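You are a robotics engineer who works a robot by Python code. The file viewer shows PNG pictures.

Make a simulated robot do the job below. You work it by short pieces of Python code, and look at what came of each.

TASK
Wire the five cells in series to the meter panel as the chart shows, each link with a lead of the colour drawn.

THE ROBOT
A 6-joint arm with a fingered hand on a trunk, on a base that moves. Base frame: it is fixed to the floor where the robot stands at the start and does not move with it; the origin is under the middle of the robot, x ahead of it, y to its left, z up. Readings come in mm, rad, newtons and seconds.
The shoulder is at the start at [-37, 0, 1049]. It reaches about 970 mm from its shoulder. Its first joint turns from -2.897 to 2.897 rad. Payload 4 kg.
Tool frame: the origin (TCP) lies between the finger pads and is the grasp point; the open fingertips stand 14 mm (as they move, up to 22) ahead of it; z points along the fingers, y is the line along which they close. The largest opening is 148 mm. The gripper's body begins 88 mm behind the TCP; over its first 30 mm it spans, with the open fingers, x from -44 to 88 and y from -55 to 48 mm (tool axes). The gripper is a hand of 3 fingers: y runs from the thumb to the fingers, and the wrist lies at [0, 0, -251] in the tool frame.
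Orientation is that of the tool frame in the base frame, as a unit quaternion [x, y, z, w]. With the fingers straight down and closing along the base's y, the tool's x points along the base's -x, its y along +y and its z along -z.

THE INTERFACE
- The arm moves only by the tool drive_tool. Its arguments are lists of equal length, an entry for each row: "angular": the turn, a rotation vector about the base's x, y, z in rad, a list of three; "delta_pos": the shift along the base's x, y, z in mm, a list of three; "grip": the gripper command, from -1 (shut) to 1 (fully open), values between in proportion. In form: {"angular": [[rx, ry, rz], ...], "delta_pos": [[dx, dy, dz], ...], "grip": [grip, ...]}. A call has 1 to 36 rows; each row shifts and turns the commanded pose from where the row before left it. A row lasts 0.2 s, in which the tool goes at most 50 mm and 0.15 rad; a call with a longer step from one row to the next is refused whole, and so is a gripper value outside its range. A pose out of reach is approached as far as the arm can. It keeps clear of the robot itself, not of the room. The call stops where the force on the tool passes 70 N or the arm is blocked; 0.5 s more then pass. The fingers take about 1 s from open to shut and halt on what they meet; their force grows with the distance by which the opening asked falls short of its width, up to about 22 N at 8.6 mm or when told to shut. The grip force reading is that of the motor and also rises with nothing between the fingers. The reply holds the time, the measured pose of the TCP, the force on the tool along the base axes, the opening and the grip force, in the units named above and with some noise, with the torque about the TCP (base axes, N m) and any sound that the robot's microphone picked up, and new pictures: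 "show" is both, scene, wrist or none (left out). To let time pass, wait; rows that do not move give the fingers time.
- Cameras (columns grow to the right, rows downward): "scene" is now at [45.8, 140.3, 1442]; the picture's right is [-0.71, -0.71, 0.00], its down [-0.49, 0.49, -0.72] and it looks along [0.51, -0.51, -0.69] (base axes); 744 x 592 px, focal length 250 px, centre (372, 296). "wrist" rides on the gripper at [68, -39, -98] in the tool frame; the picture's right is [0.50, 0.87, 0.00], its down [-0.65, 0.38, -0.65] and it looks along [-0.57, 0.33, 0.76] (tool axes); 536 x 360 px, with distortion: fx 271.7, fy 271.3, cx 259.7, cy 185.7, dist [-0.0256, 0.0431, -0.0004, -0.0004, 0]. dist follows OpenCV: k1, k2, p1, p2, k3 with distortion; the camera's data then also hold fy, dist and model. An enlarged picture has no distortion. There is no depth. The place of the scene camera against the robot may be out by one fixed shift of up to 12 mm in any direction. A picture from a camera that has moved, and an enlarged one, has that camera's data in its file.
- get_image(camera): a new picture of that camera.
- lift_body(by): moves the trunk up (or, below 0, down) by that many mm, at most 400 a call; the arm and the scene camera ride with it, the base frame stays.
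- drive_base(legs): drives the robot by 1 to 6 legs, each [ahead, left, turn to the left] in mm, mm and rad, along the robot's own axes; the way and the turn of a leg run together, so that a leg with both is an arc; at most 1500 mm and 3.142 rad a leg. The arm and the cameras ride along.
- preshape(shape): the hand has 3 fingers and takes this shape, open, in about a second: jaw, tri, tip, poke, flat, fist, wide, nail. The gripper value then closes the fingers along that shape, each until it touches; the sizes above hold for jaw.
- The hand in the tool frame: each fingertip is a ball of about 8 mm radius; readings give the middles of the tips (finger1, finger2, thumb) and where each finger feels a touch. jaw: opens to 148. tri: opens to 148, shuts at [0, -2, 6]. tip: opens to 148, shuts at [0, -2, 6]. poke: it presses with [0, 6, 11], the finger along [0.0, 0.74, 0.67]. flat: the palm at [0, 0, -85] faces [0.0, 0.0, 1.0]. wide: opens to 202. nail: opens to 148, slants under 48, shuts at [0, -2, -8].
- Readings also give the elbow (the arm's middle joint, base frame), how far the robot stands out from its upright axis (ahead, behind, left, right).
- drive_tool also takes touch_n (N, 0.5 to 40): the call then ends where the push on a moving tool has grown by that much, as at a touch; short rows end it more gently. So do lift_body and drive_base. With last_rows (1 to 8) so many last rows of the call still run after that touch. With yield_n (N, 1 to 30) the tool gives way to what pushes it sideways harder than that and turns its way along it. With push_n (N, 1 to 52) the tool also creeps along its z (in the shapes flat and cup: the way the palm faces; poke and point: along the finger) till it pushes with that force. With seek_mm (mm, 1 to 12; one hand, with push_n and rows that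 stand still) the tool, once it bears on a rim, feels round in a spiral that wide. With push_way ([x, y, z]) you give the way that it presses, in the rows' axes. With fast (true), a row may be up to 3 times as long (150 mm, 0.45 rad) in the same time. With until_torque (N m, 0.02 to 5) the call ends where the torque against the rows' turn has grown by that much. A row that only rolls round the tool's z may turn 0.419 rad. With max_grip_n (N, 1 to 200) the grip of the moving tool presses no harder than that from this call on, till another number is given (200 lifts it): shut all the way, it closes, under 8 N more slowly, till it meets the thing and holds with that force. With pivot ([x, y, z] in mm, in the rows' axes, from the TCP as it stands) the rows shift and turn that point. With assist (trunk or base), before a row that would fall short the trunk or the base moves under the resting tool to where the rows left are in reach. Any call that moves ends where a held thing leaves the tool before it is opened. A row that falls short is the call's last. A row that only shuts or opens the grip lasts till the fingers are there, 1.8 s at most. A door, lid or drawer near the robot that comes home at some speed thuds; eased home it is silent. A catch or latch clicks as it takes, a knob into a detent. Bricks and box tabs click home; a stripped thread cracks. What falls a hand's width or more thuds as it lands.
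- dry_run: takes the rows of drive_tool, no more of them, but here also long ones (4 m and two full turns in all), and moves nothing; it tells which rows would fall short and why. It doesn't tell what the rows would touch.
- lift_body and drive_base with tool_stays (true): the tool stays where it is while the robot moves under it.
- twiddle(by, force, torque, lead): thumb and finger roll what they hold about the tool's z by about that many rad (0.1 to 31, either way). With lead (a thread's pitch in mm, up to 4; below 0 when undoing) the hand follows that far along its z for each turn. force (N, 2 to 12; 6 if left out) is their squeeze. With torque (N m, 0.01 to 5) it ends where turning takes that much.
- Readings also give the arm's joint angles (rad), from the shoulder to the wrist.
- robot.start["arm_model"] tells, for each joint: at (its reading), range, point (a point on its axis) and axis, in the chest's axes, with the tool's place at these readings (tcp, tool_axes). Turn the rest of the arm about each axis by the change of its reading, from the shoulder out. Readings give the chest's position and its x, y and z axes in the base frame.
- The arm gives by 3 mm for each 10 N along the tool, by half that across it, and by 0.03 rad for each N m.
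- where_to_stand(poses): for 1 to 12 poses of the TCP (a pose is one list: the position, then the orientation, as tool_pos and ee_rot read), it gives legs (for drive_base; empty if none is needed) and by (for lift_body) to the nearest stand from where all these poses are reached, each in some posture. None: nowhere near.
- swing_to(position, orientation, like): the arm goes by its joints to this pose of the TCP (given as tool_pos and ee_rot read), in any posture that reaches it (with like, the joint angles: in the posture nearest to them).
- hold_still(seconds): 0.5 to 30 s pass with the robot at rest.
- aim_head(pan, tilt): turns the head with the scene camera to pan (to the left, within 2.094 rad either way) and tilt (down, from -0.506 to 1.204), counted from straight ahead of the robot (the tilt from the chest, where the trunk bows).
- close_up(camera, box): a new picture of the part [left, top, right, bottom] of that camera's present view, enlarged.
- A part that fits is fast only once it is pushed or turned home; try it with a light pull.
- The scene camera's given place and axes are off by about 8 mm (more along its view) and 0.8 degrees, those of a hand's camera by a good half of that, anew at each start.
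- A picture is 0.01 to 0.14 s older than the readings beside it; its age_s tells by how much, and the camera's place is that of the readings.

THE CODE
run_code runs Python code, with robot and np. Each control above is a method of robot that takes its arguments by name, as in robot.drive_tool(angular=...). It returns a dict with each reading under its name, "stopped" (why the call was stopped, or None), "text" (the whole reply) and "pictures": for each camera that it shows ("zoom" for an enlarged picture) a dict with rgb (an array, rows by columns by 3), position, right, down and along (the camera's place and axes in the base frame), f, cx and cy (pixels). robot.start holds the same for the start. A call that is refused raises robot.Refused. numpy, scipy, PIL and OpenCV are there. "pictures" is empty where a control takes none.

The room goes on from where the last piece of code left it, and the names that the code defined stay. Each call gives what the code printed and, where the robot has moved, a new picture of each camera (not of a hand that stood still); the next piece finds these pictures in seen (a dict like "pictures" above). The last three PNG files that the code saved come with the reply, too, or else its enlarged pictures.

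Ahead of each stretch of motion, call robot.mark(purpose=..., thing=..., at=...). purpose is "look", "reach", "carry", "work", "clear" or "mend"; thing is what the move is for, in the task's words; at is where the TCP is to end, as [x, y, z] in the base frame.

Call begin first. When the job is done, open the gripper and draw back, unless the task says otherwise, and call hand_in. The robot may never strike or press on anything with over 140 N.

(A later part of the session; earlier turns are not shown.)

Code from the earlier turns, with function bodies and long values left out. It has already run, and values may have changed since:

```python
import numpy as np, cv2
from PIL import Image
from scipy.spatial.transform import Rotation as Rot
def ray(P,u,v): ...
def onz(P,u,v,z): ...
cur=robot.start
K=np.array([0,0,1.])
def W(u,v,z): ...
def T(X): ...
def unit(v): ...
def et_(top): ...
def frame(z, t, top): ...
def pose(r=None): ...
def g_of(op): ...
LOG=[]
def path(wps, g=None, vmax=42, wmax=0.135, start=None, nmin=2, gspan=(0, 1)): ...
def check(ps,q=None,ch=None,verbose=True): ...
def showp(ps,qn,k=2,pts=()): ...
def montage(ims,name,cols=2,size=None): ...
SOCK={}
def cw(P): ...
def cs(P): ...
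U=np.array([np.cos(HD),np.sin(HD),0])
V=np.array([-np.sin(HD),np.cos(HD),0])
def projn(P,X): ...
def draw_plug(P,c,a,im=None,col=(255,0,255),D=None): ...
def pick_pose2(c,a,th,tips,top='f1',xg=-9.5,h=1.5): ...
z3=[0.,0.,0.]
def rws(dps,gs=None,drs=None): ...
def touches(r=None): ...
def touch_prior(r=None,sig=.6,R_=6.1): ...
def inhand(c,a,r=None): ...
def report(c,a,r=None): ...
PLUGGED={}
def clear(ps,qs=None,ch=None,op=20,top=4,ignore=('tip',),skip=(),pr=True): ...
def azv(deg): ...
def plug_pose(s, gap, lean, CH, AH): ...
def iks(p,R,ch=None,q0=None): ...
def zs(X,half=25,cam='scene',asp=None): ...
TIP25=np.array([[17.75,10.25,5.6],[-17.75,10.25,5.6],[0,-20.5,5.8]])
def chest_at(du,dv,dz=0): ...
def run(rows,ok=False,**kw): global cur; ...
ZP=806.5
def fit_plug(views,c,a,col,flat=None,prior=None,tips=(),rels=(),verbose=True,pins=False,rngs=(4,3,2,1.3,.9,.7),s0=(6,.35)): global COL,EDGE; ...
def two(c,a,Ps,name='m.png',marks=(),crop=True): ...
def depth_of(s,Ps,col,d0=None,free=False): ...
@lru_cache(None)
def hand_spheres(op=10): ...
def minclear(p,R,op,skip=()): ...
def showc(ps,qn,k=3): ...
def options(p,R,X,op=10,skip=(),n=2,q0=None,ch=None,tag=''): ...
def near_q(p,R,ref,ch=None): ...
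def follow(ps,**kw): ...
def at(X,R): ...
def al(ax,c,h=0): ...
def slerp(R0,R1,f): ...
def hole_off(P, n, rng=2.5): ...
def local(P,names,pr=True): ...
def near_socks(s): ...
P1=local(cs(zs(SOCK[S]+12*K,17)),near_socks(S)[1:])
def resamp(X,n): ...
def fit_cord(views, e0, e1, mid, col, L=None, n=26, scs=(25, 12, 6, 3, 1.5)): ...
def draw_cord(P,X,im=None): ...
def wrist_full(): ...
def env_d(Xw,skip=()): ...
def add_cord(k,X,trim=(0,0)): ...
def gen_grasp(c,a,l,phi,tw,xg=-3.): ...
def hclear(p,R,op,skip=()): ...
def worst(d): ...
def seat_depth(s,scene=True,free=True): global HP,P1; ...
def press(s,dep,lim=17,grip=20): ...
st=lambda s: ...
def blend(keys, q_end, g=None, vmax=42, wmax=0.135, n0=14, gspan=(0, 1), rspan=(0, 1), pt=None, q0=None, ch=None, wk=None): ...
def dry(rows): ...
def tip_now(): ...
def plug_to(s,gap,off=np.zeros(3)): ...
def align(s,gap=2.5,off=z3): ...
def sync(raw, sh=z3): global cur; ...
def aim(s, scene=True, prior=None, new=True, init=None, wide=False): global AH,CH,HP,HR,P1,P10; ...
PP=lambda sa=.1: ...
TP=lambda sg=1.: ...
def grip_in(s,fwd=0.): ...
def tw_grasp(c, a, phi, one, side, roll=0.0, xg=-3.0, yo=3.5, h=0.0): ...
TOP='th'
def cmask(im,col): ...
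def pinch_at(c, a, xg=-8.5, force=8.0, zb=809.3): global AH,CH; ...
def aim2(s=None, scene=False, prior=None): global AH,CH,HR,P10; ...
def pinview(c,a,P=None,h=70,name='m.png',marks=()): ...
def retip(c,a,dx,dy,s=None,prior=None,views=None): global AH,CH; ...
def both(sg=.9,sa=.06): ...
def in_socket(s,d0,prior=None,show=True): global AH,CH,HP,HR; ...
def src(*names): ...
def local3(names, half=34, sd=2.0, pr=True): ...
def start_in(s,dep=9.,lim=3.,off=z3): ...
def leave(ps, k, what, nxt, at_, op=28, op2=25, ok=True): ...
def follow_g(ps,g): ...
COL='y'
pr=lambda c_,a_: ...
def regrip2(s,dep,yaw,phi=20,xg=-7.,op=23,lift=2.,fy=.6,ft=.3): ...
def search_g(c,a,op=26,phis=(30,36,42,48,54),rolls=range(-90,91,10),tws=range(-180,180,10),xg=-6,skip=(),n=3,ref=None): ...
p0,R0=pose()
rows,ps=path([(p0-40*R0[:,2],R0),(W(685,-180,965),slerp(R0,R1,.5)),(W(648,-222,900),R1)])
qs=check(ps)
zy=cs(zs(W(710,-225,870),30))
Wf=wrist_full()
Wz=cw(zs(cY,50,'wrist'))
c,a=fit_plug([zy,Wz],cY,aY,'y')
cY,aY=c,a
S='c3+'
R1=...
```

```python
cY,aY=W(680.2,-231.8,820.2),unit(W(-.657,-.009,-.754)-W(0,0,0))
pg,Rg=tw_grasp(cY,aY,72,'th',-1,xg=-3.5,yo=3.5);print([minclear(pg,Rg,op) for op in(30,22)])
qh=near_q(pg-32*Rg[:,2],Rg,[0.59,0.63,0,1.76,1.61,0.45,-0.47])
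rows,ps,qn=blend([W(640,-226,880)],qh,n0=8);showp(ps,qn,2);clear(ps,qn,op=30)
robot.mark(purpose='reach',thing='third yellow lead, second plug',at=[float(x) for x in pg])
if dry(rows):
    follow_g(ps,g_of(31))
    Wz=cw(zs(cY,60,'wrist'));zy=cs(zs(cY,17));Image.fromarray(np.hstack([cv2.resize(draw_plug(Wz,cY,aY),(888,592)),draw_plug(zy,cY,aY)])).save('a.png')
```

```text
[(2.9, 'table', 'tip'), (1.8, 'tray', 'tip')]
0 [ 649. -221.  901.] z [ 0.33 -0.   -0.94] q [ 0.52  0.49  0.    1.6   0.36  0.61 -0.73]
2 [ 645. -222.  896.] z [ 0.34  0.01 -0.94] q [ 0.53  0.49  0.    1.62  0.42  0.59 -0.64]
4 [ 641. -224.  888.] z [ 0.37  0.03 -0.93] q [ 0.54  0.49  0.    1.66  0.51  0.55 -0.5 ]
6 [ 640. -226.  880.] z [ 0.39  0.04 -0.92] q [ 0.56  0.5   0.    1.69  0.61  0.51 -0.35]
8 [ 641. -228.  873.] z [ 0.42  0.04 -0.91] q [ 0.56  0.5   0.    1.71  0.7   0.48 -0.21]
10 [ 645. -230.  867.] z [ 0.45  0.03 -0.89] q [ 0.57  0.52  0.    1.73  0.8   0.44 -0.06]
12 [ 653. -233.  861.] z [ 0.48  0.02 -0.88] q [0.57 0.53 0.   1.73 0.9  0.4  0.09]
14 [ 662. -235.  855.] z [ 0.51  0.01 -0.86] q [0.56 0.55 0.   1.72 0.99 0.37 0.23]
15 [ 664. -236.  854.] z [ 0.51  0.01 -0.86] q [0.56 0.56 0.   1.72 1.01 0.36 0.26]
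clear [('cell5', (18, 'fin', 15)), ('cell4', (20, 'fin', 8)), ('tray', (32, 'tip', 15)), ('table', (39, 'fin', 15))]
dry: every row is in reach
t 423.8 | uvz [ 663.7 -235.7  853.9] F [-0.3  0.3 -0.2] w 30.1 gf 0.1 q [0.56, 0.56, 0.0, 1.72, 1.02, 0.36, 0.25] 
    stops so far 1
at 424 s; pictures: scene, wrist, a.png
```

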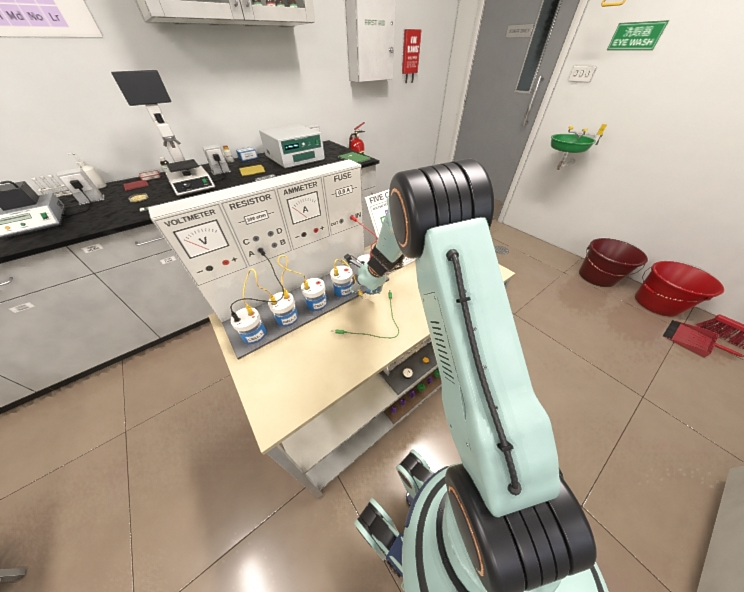

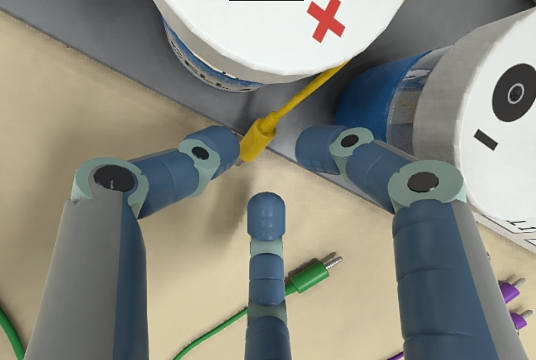

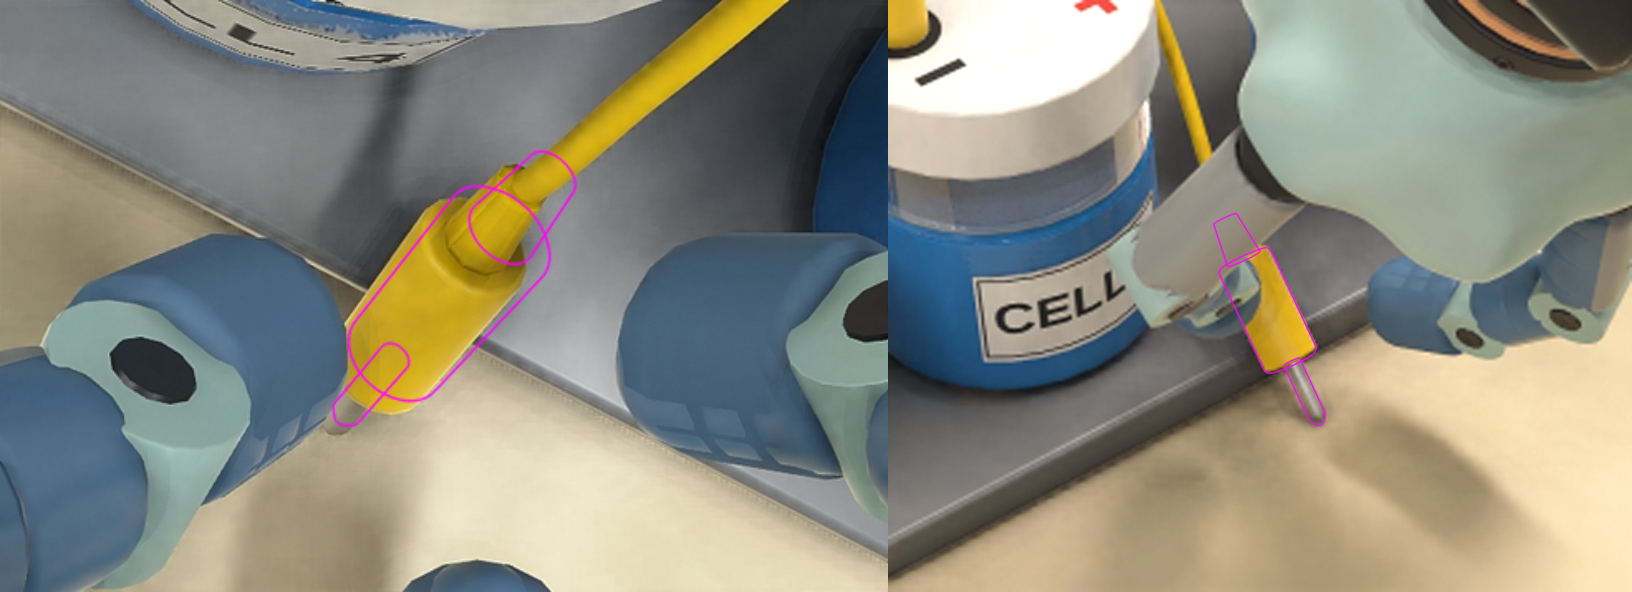

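```python
sync(zs(cY,60,'wrist'))
c,a=fit_plug([zy,Wz],cY+2*V-U,aY,'y',prior=lambda c_,a_:np.array([((c_+29*a_)[2]-800.8)/1.]));cY,aY=c,a;print('az %.0f el %.0f'%(np.degrees(np.arctan2(a@V,a@U)),np.degrees(np.arcsin(a[2]))))
Image.fromarray(np.hstack([cv2.resize(draw_plug(Wz,cY,aY),(888,592)),draw_plug(zy,cY,aY)])).save('a.png')
def parts(p,R,op,skip=()):
    X,r,n=hand_spheres(op);n=np.array(n);D=env_d(X@R.T+p,skip);out={}
    for k in('tip','fin','palm','cam','wrist'):
        j=min(D,key=lambda j:(D[j]-r)[n==k].min());out[k]=(round(float((D[j]-r)[n==k].min()),1),j)
    return out
pg,Rg=tw_grasp(cY,aY,72,'th',-1,xg=-3.5,yo=3.5);print(parts(pg,Rg,30),parts(pg,Rg,20),np.degrees(Rot.from_matrix(Rg@pose()[1].T).magnitude()))
```

```text
fit c [ 677.7 -229.6  823.6] a [-0.604 -0.069 -0.794] n [47, 62] cost 12.7 tipsd 0.51 pins 
az -173 el -53
{'tip': (5.1, 'tray'), 'fin': (10.3, 'cell5'), 'palm': (46.1, 'cell4'), 'cam': (38.2, 'plug c4-'), 'wrist': (63.1, 'cell4')} {'tip': (3.0, 'tray'), 'fin': (11.5, 'cell5'), 'palm': (46.1, 'cell4'), 'cam': (38.2, 'plug c4-'), 'wrist': (63.1, 'cell4')} 6.512482174955969
at 424 s; pictures: a.png
```

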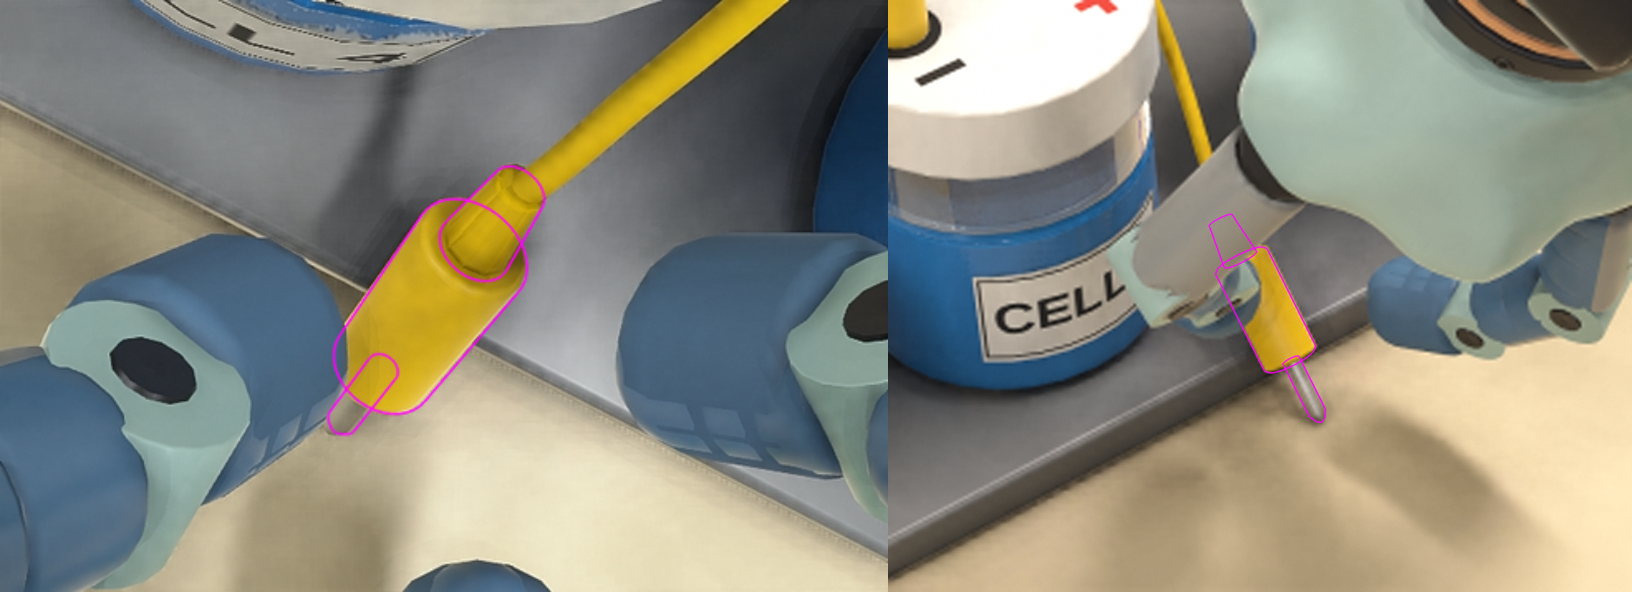

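```python
pg,Rg=tw_grasp(cY,aY,73,'th',-1,xg=-3.,yo=3.8,h=-1.);p0,R0=pose()
rows,ps=path([(pg-14*Rg[:,2],Rg),(pg,Rg)],vmax=12);run(rows);touches()
run(rws([z3]*4,[g_of(24),g_of(17),g_of(10),-1]),max_grip_n=10,ok=True);touches();print(cur['fingertips'],cur['touch'])
CH,AH=inhand(cY,aY)
c,a=aim(None,scene=True,prior=TP())
```

```text
t 425.1 | uvz [ 678.1 -233.2  828. ] F [ 0.  -0.1 -0.5] w 30.1 gf 0.0 q [0.57, 0.63, 0.0, 1.71, 1.36, 0.39, -0.19] 
    stops so far 1
   tipsW [array([ 699.1, -241.7,  834.8]), array([ 666.1, -247.1,  811.3]), array([ 678.7, -208. ,  823.4])] touchW []
t 426.8 | uvz [ 678.2 -233.1  828.2] F [-0.2 -0.3  0.3] w 20.4 gf 6.6 q [0.57, 0.63, 0.0, 1.71, 1.36, 0.39, -0.19] 
    stops so far 1
   tipsW [array([ 691. , -240.1,  831.9]), array([ 671.8, -241.4,  818.6]), array([ 679.3, -216.3,  824.4])] touchW [array([ 687.7, -234.9,  829.9]), array([ 673. , -235.3,  818.1]), array([ 678.7, -223.1,  824.7])]
[[11.9, 8.4, 3.9], [-11.5, 7.5, 3.7], [0.3, -16.6, 4.8]] [[8.5, 2.8, 4.0], [-10.2, 1.5, 5.2], [-0.6, -9.9, 3.8]]
fit c [ 676.5 -229.4  823.6] a [-0.64   0.103 -0.762] n [38, 28] cost 8.8 tipsd 0.56 pins [(-0.1, 2.3), (-0.0, 2.1)]
in hand c [-2.77 -4.71  3.86] a [-0.95 -0.18  0.26] phi 75.0 az -169
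    touch x -12.0 r 6.3 ang 122
    touch x 6.3 r 7.5 ang 88
    touch x -1.2 r 5.5 ang -93
crop at 162 91
at 427 s; pictures: scene, wrist, m.png
```

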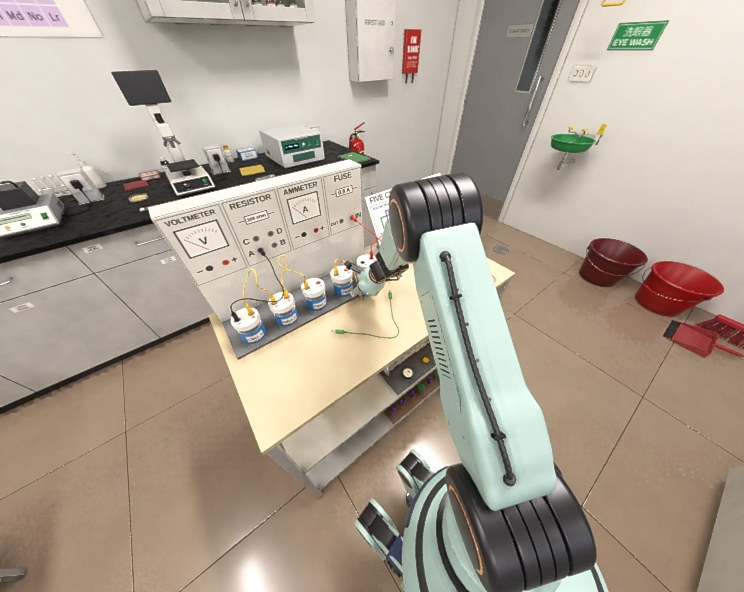

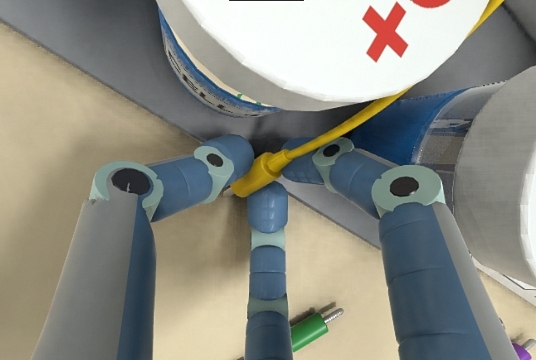

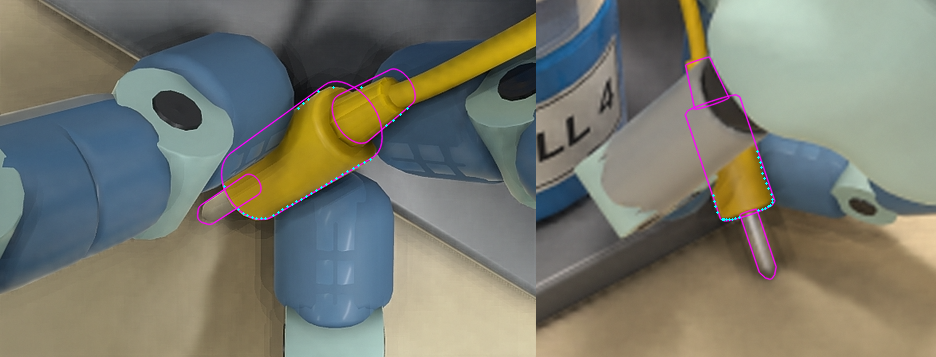

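```python
for az in(-172,-165,-158):
    p1,R1=plug_pose(S,-10,azv(az),CH,AH);print(az,parts(p1,R1,17,skip=(S,)));options(p1,R1,SOCK[S],op=17,n=1)
p1,R1=plug_pose(S,10,azv(-163),CH,AH);q1=near_q(p1,R1,[0.45,0.59,0,1.95,2.41,0.95,-1.2])
rows,ps,qn=blend([W(668,-228,865),W(660,-205,930),W(685,-135,956),W(718,-108,954)],q1,pt=CH,wmax=.11,vmax=28,rspan=(0.05,.9))
showc(ps,qn,2);clear(ps[2:],qn[2:],op=17);print(len(ps));ok=dry(rows)
```

```text
-172 {'tip': (0.9, 'cell3'), 'fin': (2.1, 'cell3'), 'palm': (63.9, 'cell3'), 'cam': (99.7, 'plug c3-'), 'wrist': (73.2, 'cell3')}
 [ 0.39  0.59  0.    2.    2.65  0.99 -1.51] sight (-1, 'cam') [('cell3', (1, 'tip', 0)), ('plug c3-', (9, 'fin', 0))]
-165 {'tip': (0.9, 'cell3'), 'fin': (2.8, 'cell3'), 'palm': (56.3, 'cell4'), 'cam': (103.4, 'plug c3-'), 'wrist': (72.3, 'cell4')}
 [ 0.45  0.61  0.    1.95  2.45  1.02 -1.42] sight (1, 'fin') [('cell3', (1, 'tip', 0)), ('cell4', (10, 'fin', 0))]
-158 {'tip': (0.9, 'cell3'), 'fin': (2.1, 'cell4'), 'palm': (47.6, 'cell4'), 'cam': (107.1, 'plug c3-'), 'wrist': (63.3, 'cell4')}
 [ 0.5   0.64  0.    1.88  2.25  1.05 -1.33] sight (-2, 'fin') [('cell3', (1, 'tip', 0)), ('cell4', (2, 'fin', 0))]
0 [ 677. -229.  824.] [-0.64  0.1  -0.76] [ 0.57  0.63  0.    1.71  1.36  0.39 -0.19]
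2 [ 669. -229.  853.] [-0.6   0.11 -0.79] [ 0.6   0.57  0.    1.76  1.44  0.44 -0.28]
4 [ 662. -220.  901.] [-0.49  0.11 -0.86] [ 0.65  0.48  0.    1.86  1.66  0.57 -0.54]
6 [ 661. -194.  938.] [-0.34  0.09 -0.94] [ 0.65  0.42  0.    1.96  1.91  0.72 -0.83]
8 [ 677. -149.  954.] [-0.2   0.06 -0.98] [ 0.59  0.43  0.    2.02  2.12  0.85 -1.07]
10 [ 709. -113.  955.] [-0.02  0.01 -1.  ] [ 0.5   0.51  0.    2.    2.34  0.98 -1.33]
12 [ 729. -104.  939.] [-0. -0. -1.] [ 0.47  0.58  0.    1.94  2.37  1.   -1.36]
pin clearance [(10, 'table'), (22, 'tray'), (36, 'cell3')]
clear [('plug c3-', (14, 'tip', 10)), ('cell4', (15, 'fin', 10)), ('cell3', (17, 'fin', 10)), ('cell5', (22, 'fin', 0))]
13
dry: every row is in reach
at 427 s; pictures: scene, wrist
```

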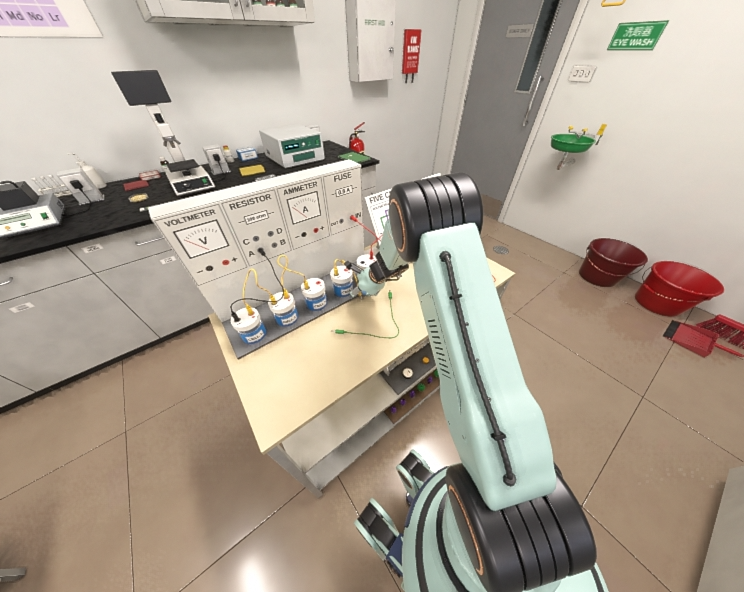

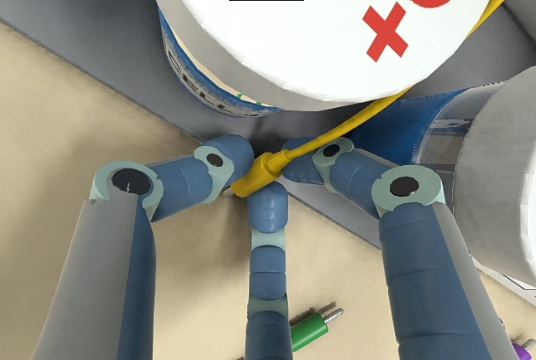

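```python
p1,R1=plug_pose(S,10,azv(-165),CH,AH);q1=near_q(p1,R1,q1)
rows,ps,qn=blend([W(670,-228,865),W(664,-208,935),W(690,-137,962),W(719,-108,956)],q1,pt=CH,wmax=.09,vmax=22,rspan=(0.05,.9))
robot.mark(purpose='carry',thing='third yellow lead, second plug to cell 3 plus',at=[float(x) for x in p1])
follow(ps);touches();print(cur['fingertips'],cur['touch'])
c,a=aim(S,scene=True,prior=TP())
Image.fromarray(cs(zs(W(730,-150,950),36))['rgb']).save('a.png')
```

```text
t 430.1 | uvz [ 728.7 -107.8  945.2] F [-0.  -0.6 -0.4] w 19.4 gf 6.8 q [0.45, 0.57, 0.0, 1.96, 2.43, 0.99, -1.39] 
    stops so far 1
   tipsW [array([ 736.7, -111.5,  956.6]), array([ 732.9, -114.8,  936.5]), array([728.2, -90.9, 941.3])] touchW [array([ 734.5, -107.5,  951.5]), array([ 732.7, -108.8,  937.3]), array([728.7, -96.8, 941.6])]
[[11.5, 7.9, 3.6], [-9.1, 6.3, 4.4], [0.3, -16.6, 4.8]] [[7.2, 2.6, 3.9], [-7.0, 0.8, 5.6], [-0.8, -10.9, 3.7]]
   holes [('c3+', [0.46, -0.14], np.float64(1.39))]
   holes []
fit c [ 730.5 -103.3  937.3] a [ 0.074  0.04  -0.996] n [48, 37] cost 7.1 tipsd 0.59 pins [(-0.0, 2.1), None]
in hand c [-5.04 -4.9   5.19] a [-0.92 -0.19  0.33] phi 70.5 az -168
    touch x -13.2 r 5.8 ang 124
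    touch x 0.8 r 6.0 ang 91
    touch x -3.2 r 6.8 ang -86
tip - socket [4.  1.5 8.6] tilt 4.8 hand vs reading [-0.6 -0.2 -0.9]
crop at 173 101
at 432 s; pictures: scene, wrist, m.png, a.png
```

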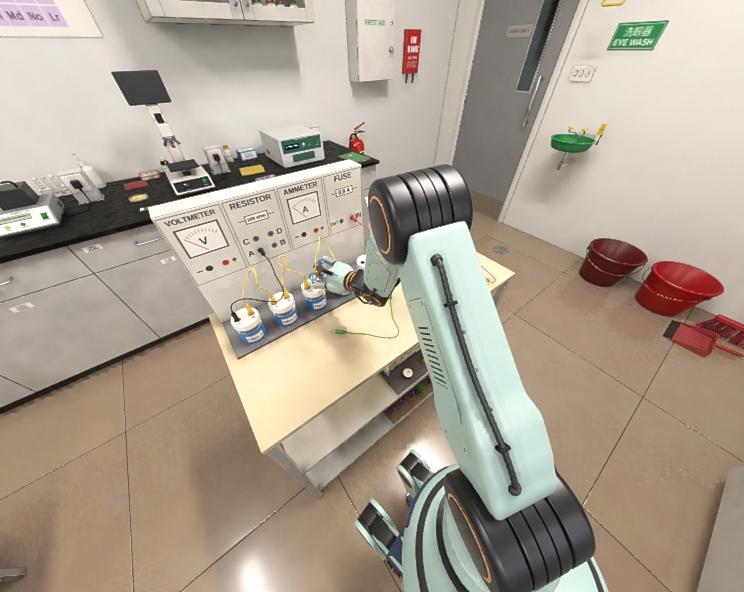

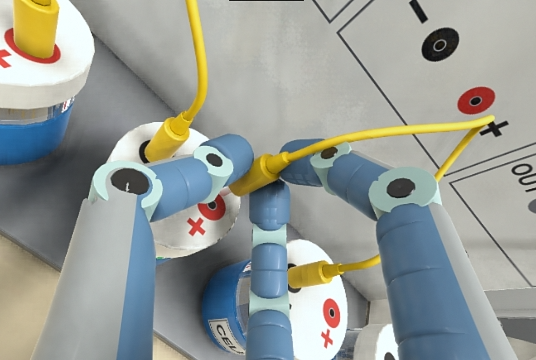

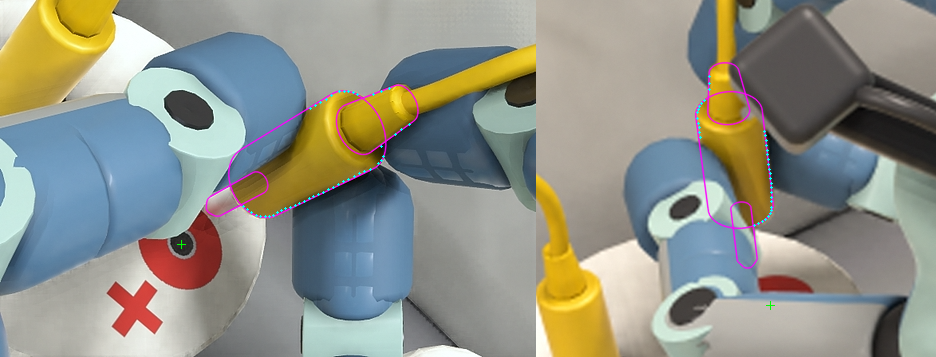

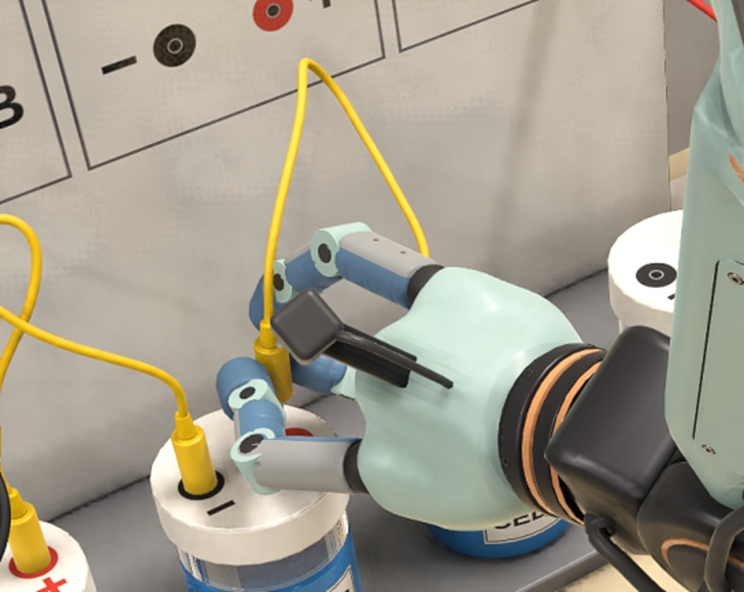

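```python
def head_reg(P,names=None,half=17):
    # register a head-camera zoom by a free socket seen in another zoom
    for n in names:
        Q=cs(zs(SOCK[n],half));r=hole_off(Q,n)
        if r and r[1]>.8:
            k=((SOCK[S]-P['position'])@P['along'])/((SOCK[n]-Q['position'])@Q['along']);P=dict(P);P['position']=P['position']-k*(r[0][0]*Q['right']+r[0][1]*Q['down']);print('   head on',n,r[0].round(1));return P
    return P
P10=head_reg(P10,['M-','c5-']);c,a=aim(S,scene=True,prior=TP(),new=False)
align(S,3);touches()
P10=head_reg(cs(zs(SOCK[S]+18*K,17)),['M-','c5-']);robot.get_image(camera='wrist');HR=zs(SOCK[S]+18*K,60,'wrist')
c,a=aim(S,scene=True,prior=TP(),new=False)
```

```text
head on M- [0.2 0.2]
   holes [('c3+', [0.46, -0.14], np.float64(1.39))]
   holes []
fit c [ 730.8 -103.3  937.2] a [ 0.078  0.036 -0.996] n [48, 37] cost 7.7 tipsd 0.67 pins [(-0.1, 2.0), None]
in hand c [-5.09 -4.76  5.51] a [-0.92 -0.19  0.34] phi 70.3 az -168
    touch x -13.3 r 5.6 ang 123
    touch x 0.7 r 5.8 ang 88
    touch x -3.4 r 6.9 ang -84
tip - socket [4.5 1.4 8.5] tilt 4.9 hand vs reading [0. 0. 0.]
crop at 174 101
t 438.7 | uvz [ 727.8 -110.   938.9] F [-0.1 -1.1 -0.1] w 19.4 gf 6.9 q [0.45, 0.54, 0.0, 1.95, 2.38, 0.88, -1.35] 
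    stops so far 1
   tipsW [array([ 737.4, -113.8,  948.1]), array([ 731.4, -117.3,  930.2]), array([727.1, -93.3, 934.5])] touchW [array([ 734.6, -109.8,  944.1]), array([ 730.9, -111.5,  930.6]), array([727.8, -99.6, 934.9])]
   head on M- [0.1 0.1]
   holes []
   holes []
fit c [ 729.6 -104.6  930.4] a [ 0.013 -0.    -1.   ] n [47, 33] cost 13.1 tipsd 0.69 pins [(-0.0, 2.6), None]
in hand c [-6.29 -4.53  6.3 ] a [-0.92 -0.18  0.35] phi 69.7 az -169
    touch x -14.0 r 5.7 ang 123
    touch x -0.4 r 5.5 ang 79
    touch x -4.8 r 6.9 ang -82
tip - socket [ 1.4 -1.   1.6] tilt 0.8 hand vs reading [-0.8  1.3  0.3]
crop at 181 96
at 439 s; pictures: scene, wrist, m.png
```

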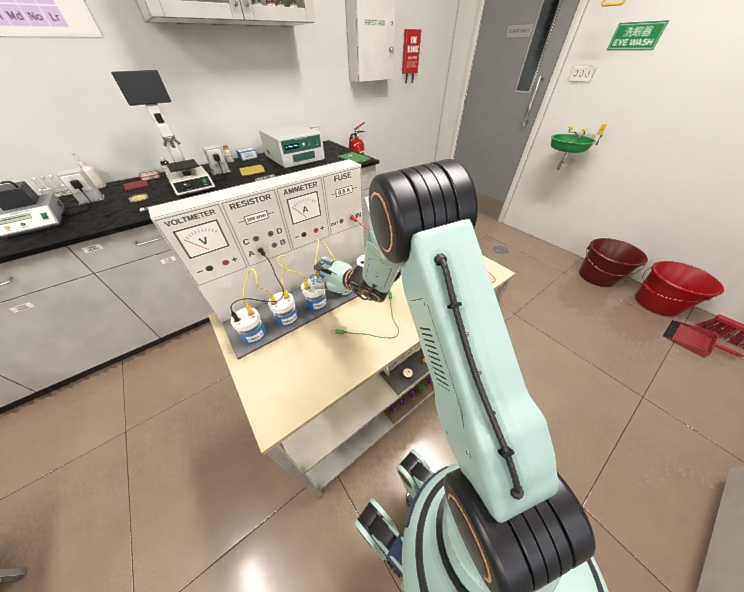

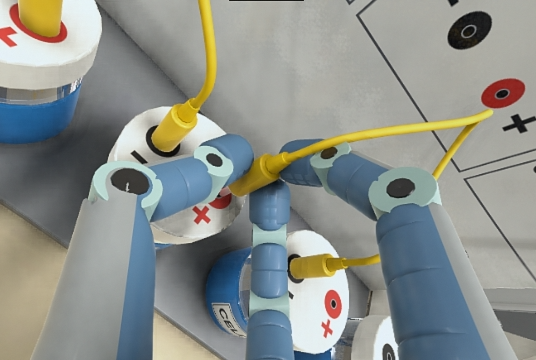

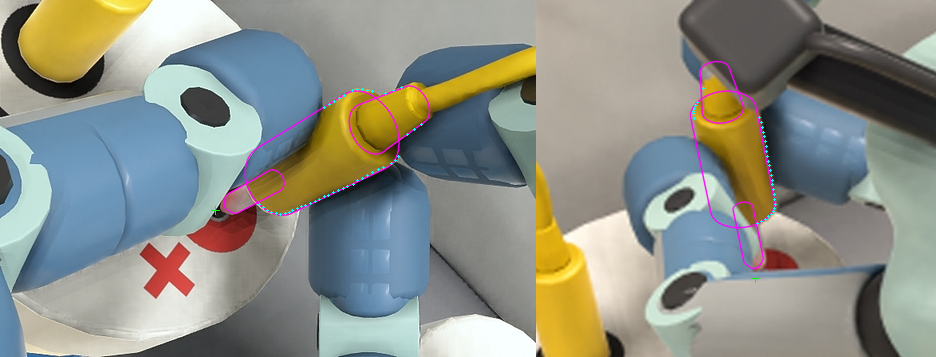

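```python
Z=cw(zs(SOCK[S]+2*K,20,'wrist'));im=draw_plug(Z,c,a);an=np.linspace(0,2*np.pi,60)
for r_ in(2.25,9.3): cv2.polylines(im,[(projn(Z,SOCK[S]+r_*(np.outer(np.cos(an),U)+np.outer(np.sin(an),V)))*16).astype(np.int32)],True,(0,255,0),1,cv2.LINE_AA,4)
montage([cv2.resize(x,None,fx=1.5,fy=1.5) for x in(Z['rgb'],im)],'a.png',2)
Q=cw(zs(SOCK['c4+'],34,'wrist'));print(hole_off(Q,'c4+'));Q=cw(zs(SOCK['M-'],34,'wrist'));print(hole_off(Q,'M-'))
print(T(Z['position']),T(Z['along']),T(Z['right']),T(Z['down']),Z['f']/((SOCK[S]-Z['position'])@Z['along']))
```

```text
(array([ 0.2, -0.7]), np.float64(1.9987101261527838))
(array([ 0.6, -1.3]), np.float64(1.9957330853265542))
[ 644.2  -73.1 1026.1] [ 0.6 -0.3 -0.7] [ 0.4 -0.7  0.6] [-0.7 -0.7 -0.3] 15.831056551850374
at 439 s; pictures: a.png
```

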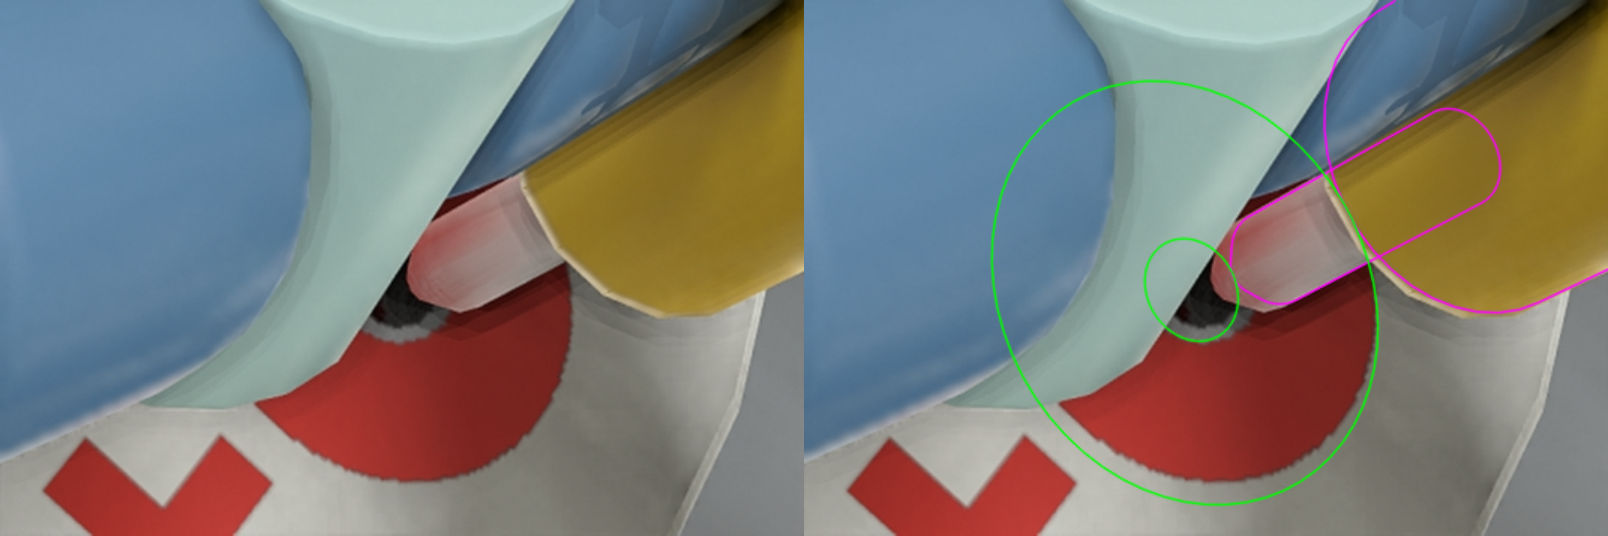

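```python
sh=-(.1*Z['right']-.7*Z['down']);HP=dict(cw(HR));HP['position']=HP['position']+sh;sync(HR,sh)
Z2=dict(Z);Z2['position']=Z['position']+sh;o,d=ray(Z2,422/1.5,283/1.5);q=projn(HP,o+d*150)[0]
c,a=fit_plug([HP,P1],c,a,COL,prior=touch_prior(sig=1.),tips=[(0,q)],rngs=(1.5,1.2,1.,.8,.7),s0=(1.5,.1));report(c,a);CH,AH=inhand(c,a)
print('tip - socket',T(c+29*a-SOCK[S]));two(c,a,[HP,P1],marks=[SOCK[S]])
p,R=pose()
for d_ in(10,13,16): pe=p+(SOCK[S]-d_*K-tip_now());print(d_,parts(pe,R,17,skip=(S,)))
```

```text
fit c [ 728.9 -104.8  931. ] a [-0.033  0.023 -0.999] n [48, 38] cost 7.7 tipsd 0.54 pins 
in hand c [-5.51 -4.7   5.82] a [-0.93 -0.22  0.31] phi 71.9 az -167
    touch x -13.4 r 5.4 ang 122
    touch x 0.3 r 5.8 ang 83
    touch x -3.7 r 6.7 ang -82
tip - socket [-0.7 -0.5  2.2]
crop at 183 96
10 {'tip': (4.4, 'cell3'), 'fin': (6.2, 'cell3'), 'palm': (62.2, 'cell4'), 'cam': (104.2, 'plug c3-'), 'wrist': (77.7, 'cell4')}
13 {'tip': (1.4, 'cell3'), 'fin': (4.6, 'cell3'), 'palm': (60.3, 'cell4'), 'cam': (102.1, 'plug c3-'), 'wrist': (75.9, 'cell4')}
16 {'tip': (-1.6, 'cell3'), 'fin': (3.5, 'cell3'), 'palm': (58.5, 'cell4'), 'cam': (100.0, 'plug c3-'), 'wrist': (74.2, 'cell4')}
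at 439 s; pictures: m.png
```

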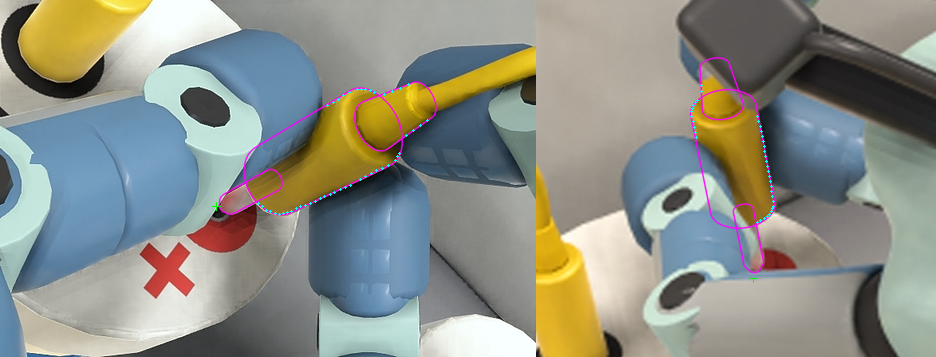

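```python
d=start_in(S,10);touches();print(cur['fingertips'])
c,a,dep=in_socket(S,d,prior=TP())
```

```text
t 440.4 | uvz [ 726.6 -106.9  930.2] F [-1.3 -0.3 -0.2] w 17.6 gf 9.2 q [0.44, 0.56, 0.0, 1.94, 2.39, 0.89, -1.37] STOP: stopped in row 5: the force on the tool changed by as much as was asked; the commanded pos
    stops so far 1
tip [-0.6  1.6 -6.5]
   tipsW [array([ 736.2, -110.7,  939.4]), array([ 729.5, -115.5,  923.3]), array([725.9, -90.2, 925.8])] touchW [array([ 733.8, -106.5,  935.2]), array([ 729.8, -108.3,  921.9]), array([726.6, -95.9, 926.3])]
[[10.0, 8.2, 4.7], [-7.9, 7.6, 2.9], [0.3, -16.6, 4.8]]
fit c [ 729.2 -103.8  923.3] a [-0.022  0.012 -1.   ] n [48] cost 4.3 tipsd 0.47 pins 
in hand c [-5.33 -4.59  5.38] a [-0.93 -0.2   0.32] phi 71.3 az -168
    touch x -12.7 r 6.0 ang 129
    touch x 0.7 r 5.6 ang 88
    touch x -3.5 r 7.3 ang -87
depth 5.6 tilt 1.5
at 440 s; pictures: scene, wrist, m.png
```

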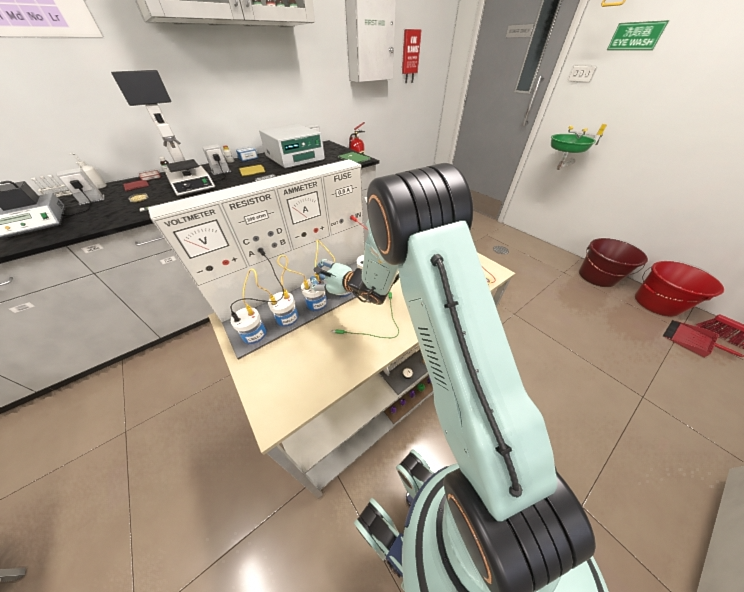

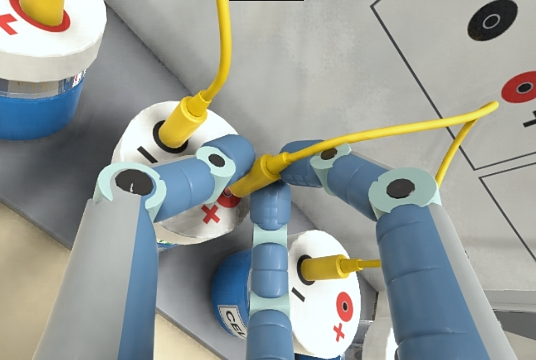

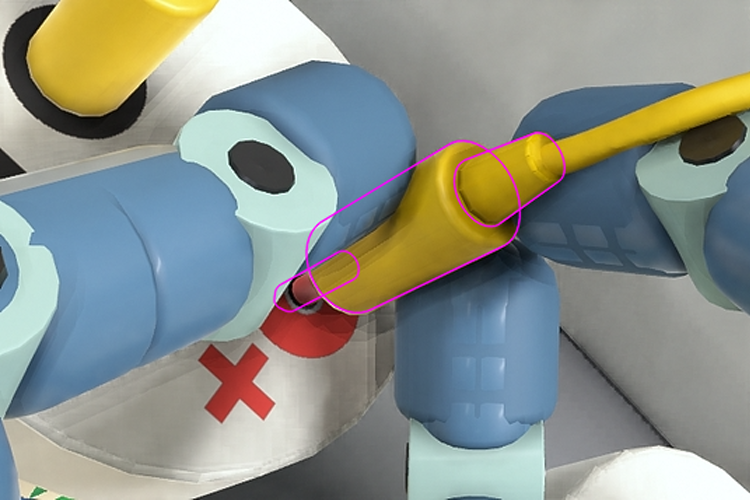

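```python
r=press(S,dep+1,lim=16,grip=18);print(cur['fingertips'],cur['touch'])
c,a,dep=in_socket(S,14,prior=TP())
```

```text
t 442.7 | uvz [ 725.4 -106.3  918.7] F [-0.1  1.7 -3.3] w 16.3 gf 17.8 q [0.44, 0.58, 0.0, 1.94, 2.4, 0.9, -1.38] STOP: stopped in row 9: the force on the tool changed by as much as was asked; the commanded pos
    heard snap
    stops so far 1
   tipsW [array([ 733. , -111.4,  924.4]), array([ 728.2, -112.9,  914.6]), array([724.7, -89.6, 914.3])] touchW [array([ 729.5, -109.1,  923.2]), array([ 728.9, -108.9,  915.1]), array([725.7, -95.4, 914.3])]
[[5.9, 8.2, 3.7], [-4.8, 6.3, 2.3], [0.3, -16.6, 4.8]] [[4.5, 4.7, 1.5], [-3.1, 2.9, 3.7], [-1.0, -10.9, 4.3]]
fit c [ 732.2 -104.6  916.6] a [-0.198  0.072 -0.978] n [35] cost 6.6 tipsd 0.69 pins 
in hand c [-5.88 -5.28  4.54] a [-0.94 -0.31  0.17] phi 80.3 az -162
    touch x -13.3 r 6.3 ang 83
    touch x -5.3 r 6.9 ang 90
    touch x -2.9 r 6.9 ang -92
depth 11.6 tilt 12.2
at 443 s; pictures: scene, wrist, m.png
```

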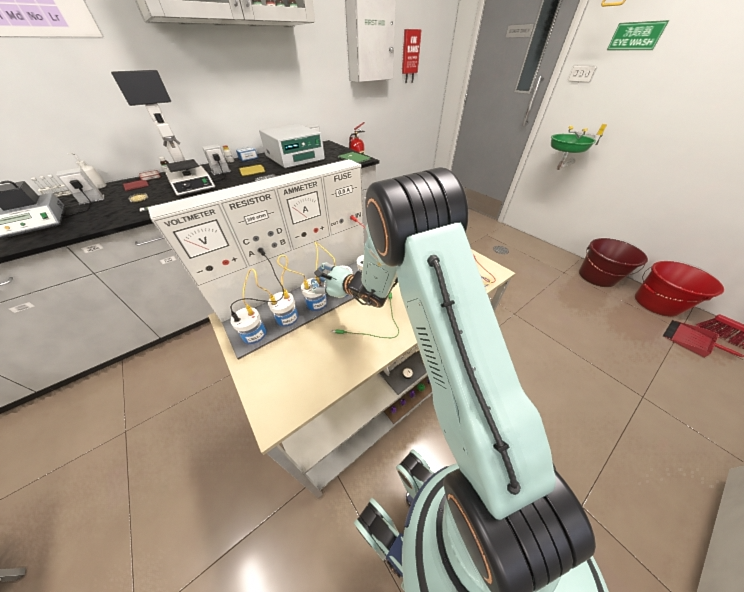

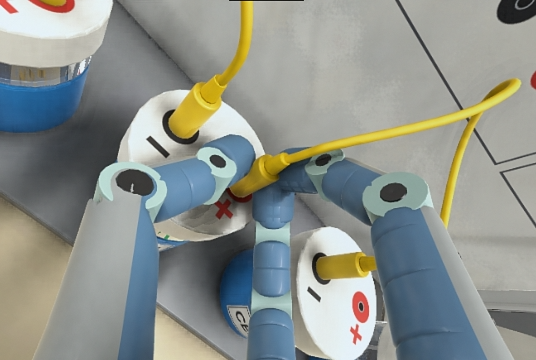

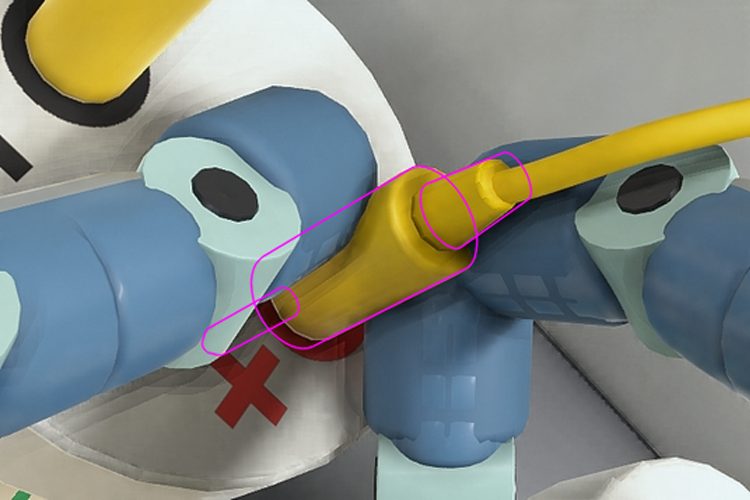

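```python
P1=head_reg(cs(zs(SOCK[S]+15*K,17)),['M-','c5-']);HP=cw(zs(SOCK[S]+15*K,60,'wrist'));Q=cw(zs(SOCK['c4+'],34,'wrist'));o=hole_off(Q,'c4+')[0];HP['position']=HP['position']-o[0]*Q['right']-o[1]*Q['down']
c,a,dep=depth_of(S,[HP,P1],'y');two(c,a,[HP,P1]);PLUGGED[S]='y'
```

```text
head on M- [0.  0.1]
fit c [ 728.8 -102.7  912.5] a [ 0.002 -0.03  -1.   ] n [38, 28] cost 13.1 tipsd 0.40 pins 
depth 16.3 (scan 15.8) tilt 1.7
crop at 182 152
at 443 s; pictures: m.png
```

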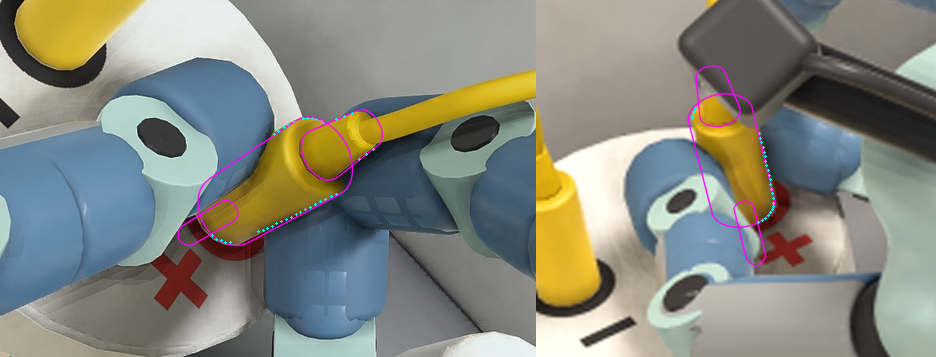

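```python
full=cs(robot.get_image(camera='scene')['pictures']['scene'])
print('U',U.round(3),'V',V.round(3),'base',T(np.r_[cur['robot x, y, heading'][:2],0]),cur['stands out'])
for px in((728,470),(708,590),(722,490)): print(px,T(onz(full,*px,0)),T(onz(full,*px,800)))
ZR=cs(zs(W(560,-620,805),40));Image.fromarray(ZR['rgb']).save('a.png')
CHn=np.array([.4,1.8,11.]);AHn=unit([0,-.69,.72])
for dv in(-170,-230):
    ch=chest_at(0,dv);print('dv',dv)
    for nm,c_,az in(('y4L',W(547,-601,ZP),17),('y4R',W(559,-639,ZP),16),('blue',W(501,-508,ZP),75),('red2',W(596,-724,ZP),-14),('red2b',W(578,-759,ZP),-22),('purple',W(655,-520.5,ZP),-33),('purple2',W(632,-551,ZP),-45),('GL',W(582,-85,ZP),46),('GR',W(608.7,-318,ZP),-36)):
        pp,Rp=pick_pose2(c_,azv(az),48,TIP25,TOP);print('  ',nm,[np.round(q,2).tolist() for q in iks(pp,Rp,ch) if q[5]>0])
```

```text
U [ 1.  -0.1  0. ] V [0.1 1.  0. ] base [ 91.7 -19.7   0. ] [636.0, 309.0, 359.0, 260.0]
(728, 470) [ -685.3 -1382.7     0. ] [-236.  -548.4  800. ]
(708, 590) [-710.2 -798.8   -0. ] [-247.1 -287.3  800. ]
(722, 490) [ -683.1 -1253.9     0. ] [-235.  -490.8  800. ]
dv -170
   y4L [[1.1, 0.85, 0.0, 1.58, 1.4, 0.96, 0.82]]
   y4R [[1.12, 0.92, 0.0, 1.42, 1.34, 0.98, 0.93]]
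   blue [[1.02, 1.02, 0.0, 1.16, 0.78, 1.54, 0.6]]
   red2 [[1.06, 0.92, 0.0, 1.39, 1.63, 0.6, 1.13]]
   red2b [[1.08, 0.93, 0.0, 1.38, 1.69, 0.52, 1.16]]
   purple []
   purple2 [[0.59, 0.67, 0.0, 1.84, -2.62, 0.37, -0.19]]
   GL [[0.21, 0.52, 0.0, 2.19, 2.03, 0.73, 0.33]]
   GR [[0.15, 0.52, 0.0, 2.17, -2.37, 0.62, -0.22]]
dv -230
   y4L [[1.04, 0.75, 0.0, 1.78, 1.53, 0.91, 0.69]]
   y4R [[1.06, 0.81, 0.0, 1.64, 1.46, 0.92, 0.8]]
   blue [[0.96, 0.9, 0.0, 1.41, 0.82, 1.41, 0.54]]
   red2 [[0.99, 0.82, 0.0, 1.6, 1.86, 0.58, 0.91]]
   red2b [[1.02, 0.83, 0.0, 1.6, 1.96, 0.51, 0.91]]
   purple [[0.48, 0.63, 0.0, 1.94, -2.85, 0.42, -0.05]]
   purple2 [[0.47, 0.63, 0.0, 1.93, -2.46, 0.44, -0.26]]
   GL [[0.06, 0.52, 0.0, 2.19, 2.2, 0.68, 0.29]]
   GR [[0.01, 0.53, 0.0, 2.16, -2.17, 0.66, -0.3]]
at 443 s; pictures: a.png
```

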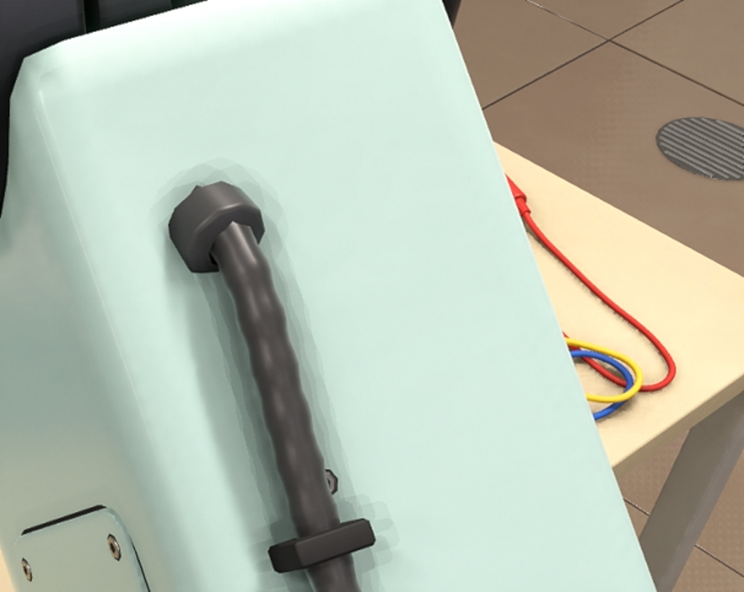

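```python
S0=robot.start['pictures']['scene'];print(T(np.array(S0['position'])),T(full['position']))
montage([cv2.resize(S0['rgb'][380:592,560:744],None,fx=3,fy=3),cv2.resize(full['rgb'][380:592,560:744],None,fx=3,fy=3)],'a.png',2)
print([ (r['robot x, y, heading']) for i,r in enumerate(LOG) if i==0 or np.abs(np.array(r['robot x, y, heading'])-LOG[i-1]['robot x, y, heading']).max()>5])
```

```text
[  27.3  145.  1442. ] [ 127.4  126.4 1447. ]
[[-0.1, -2.5, 0.003], [88.4, -31.4, -0.002]]
at 443 s; pictures: a.png
```

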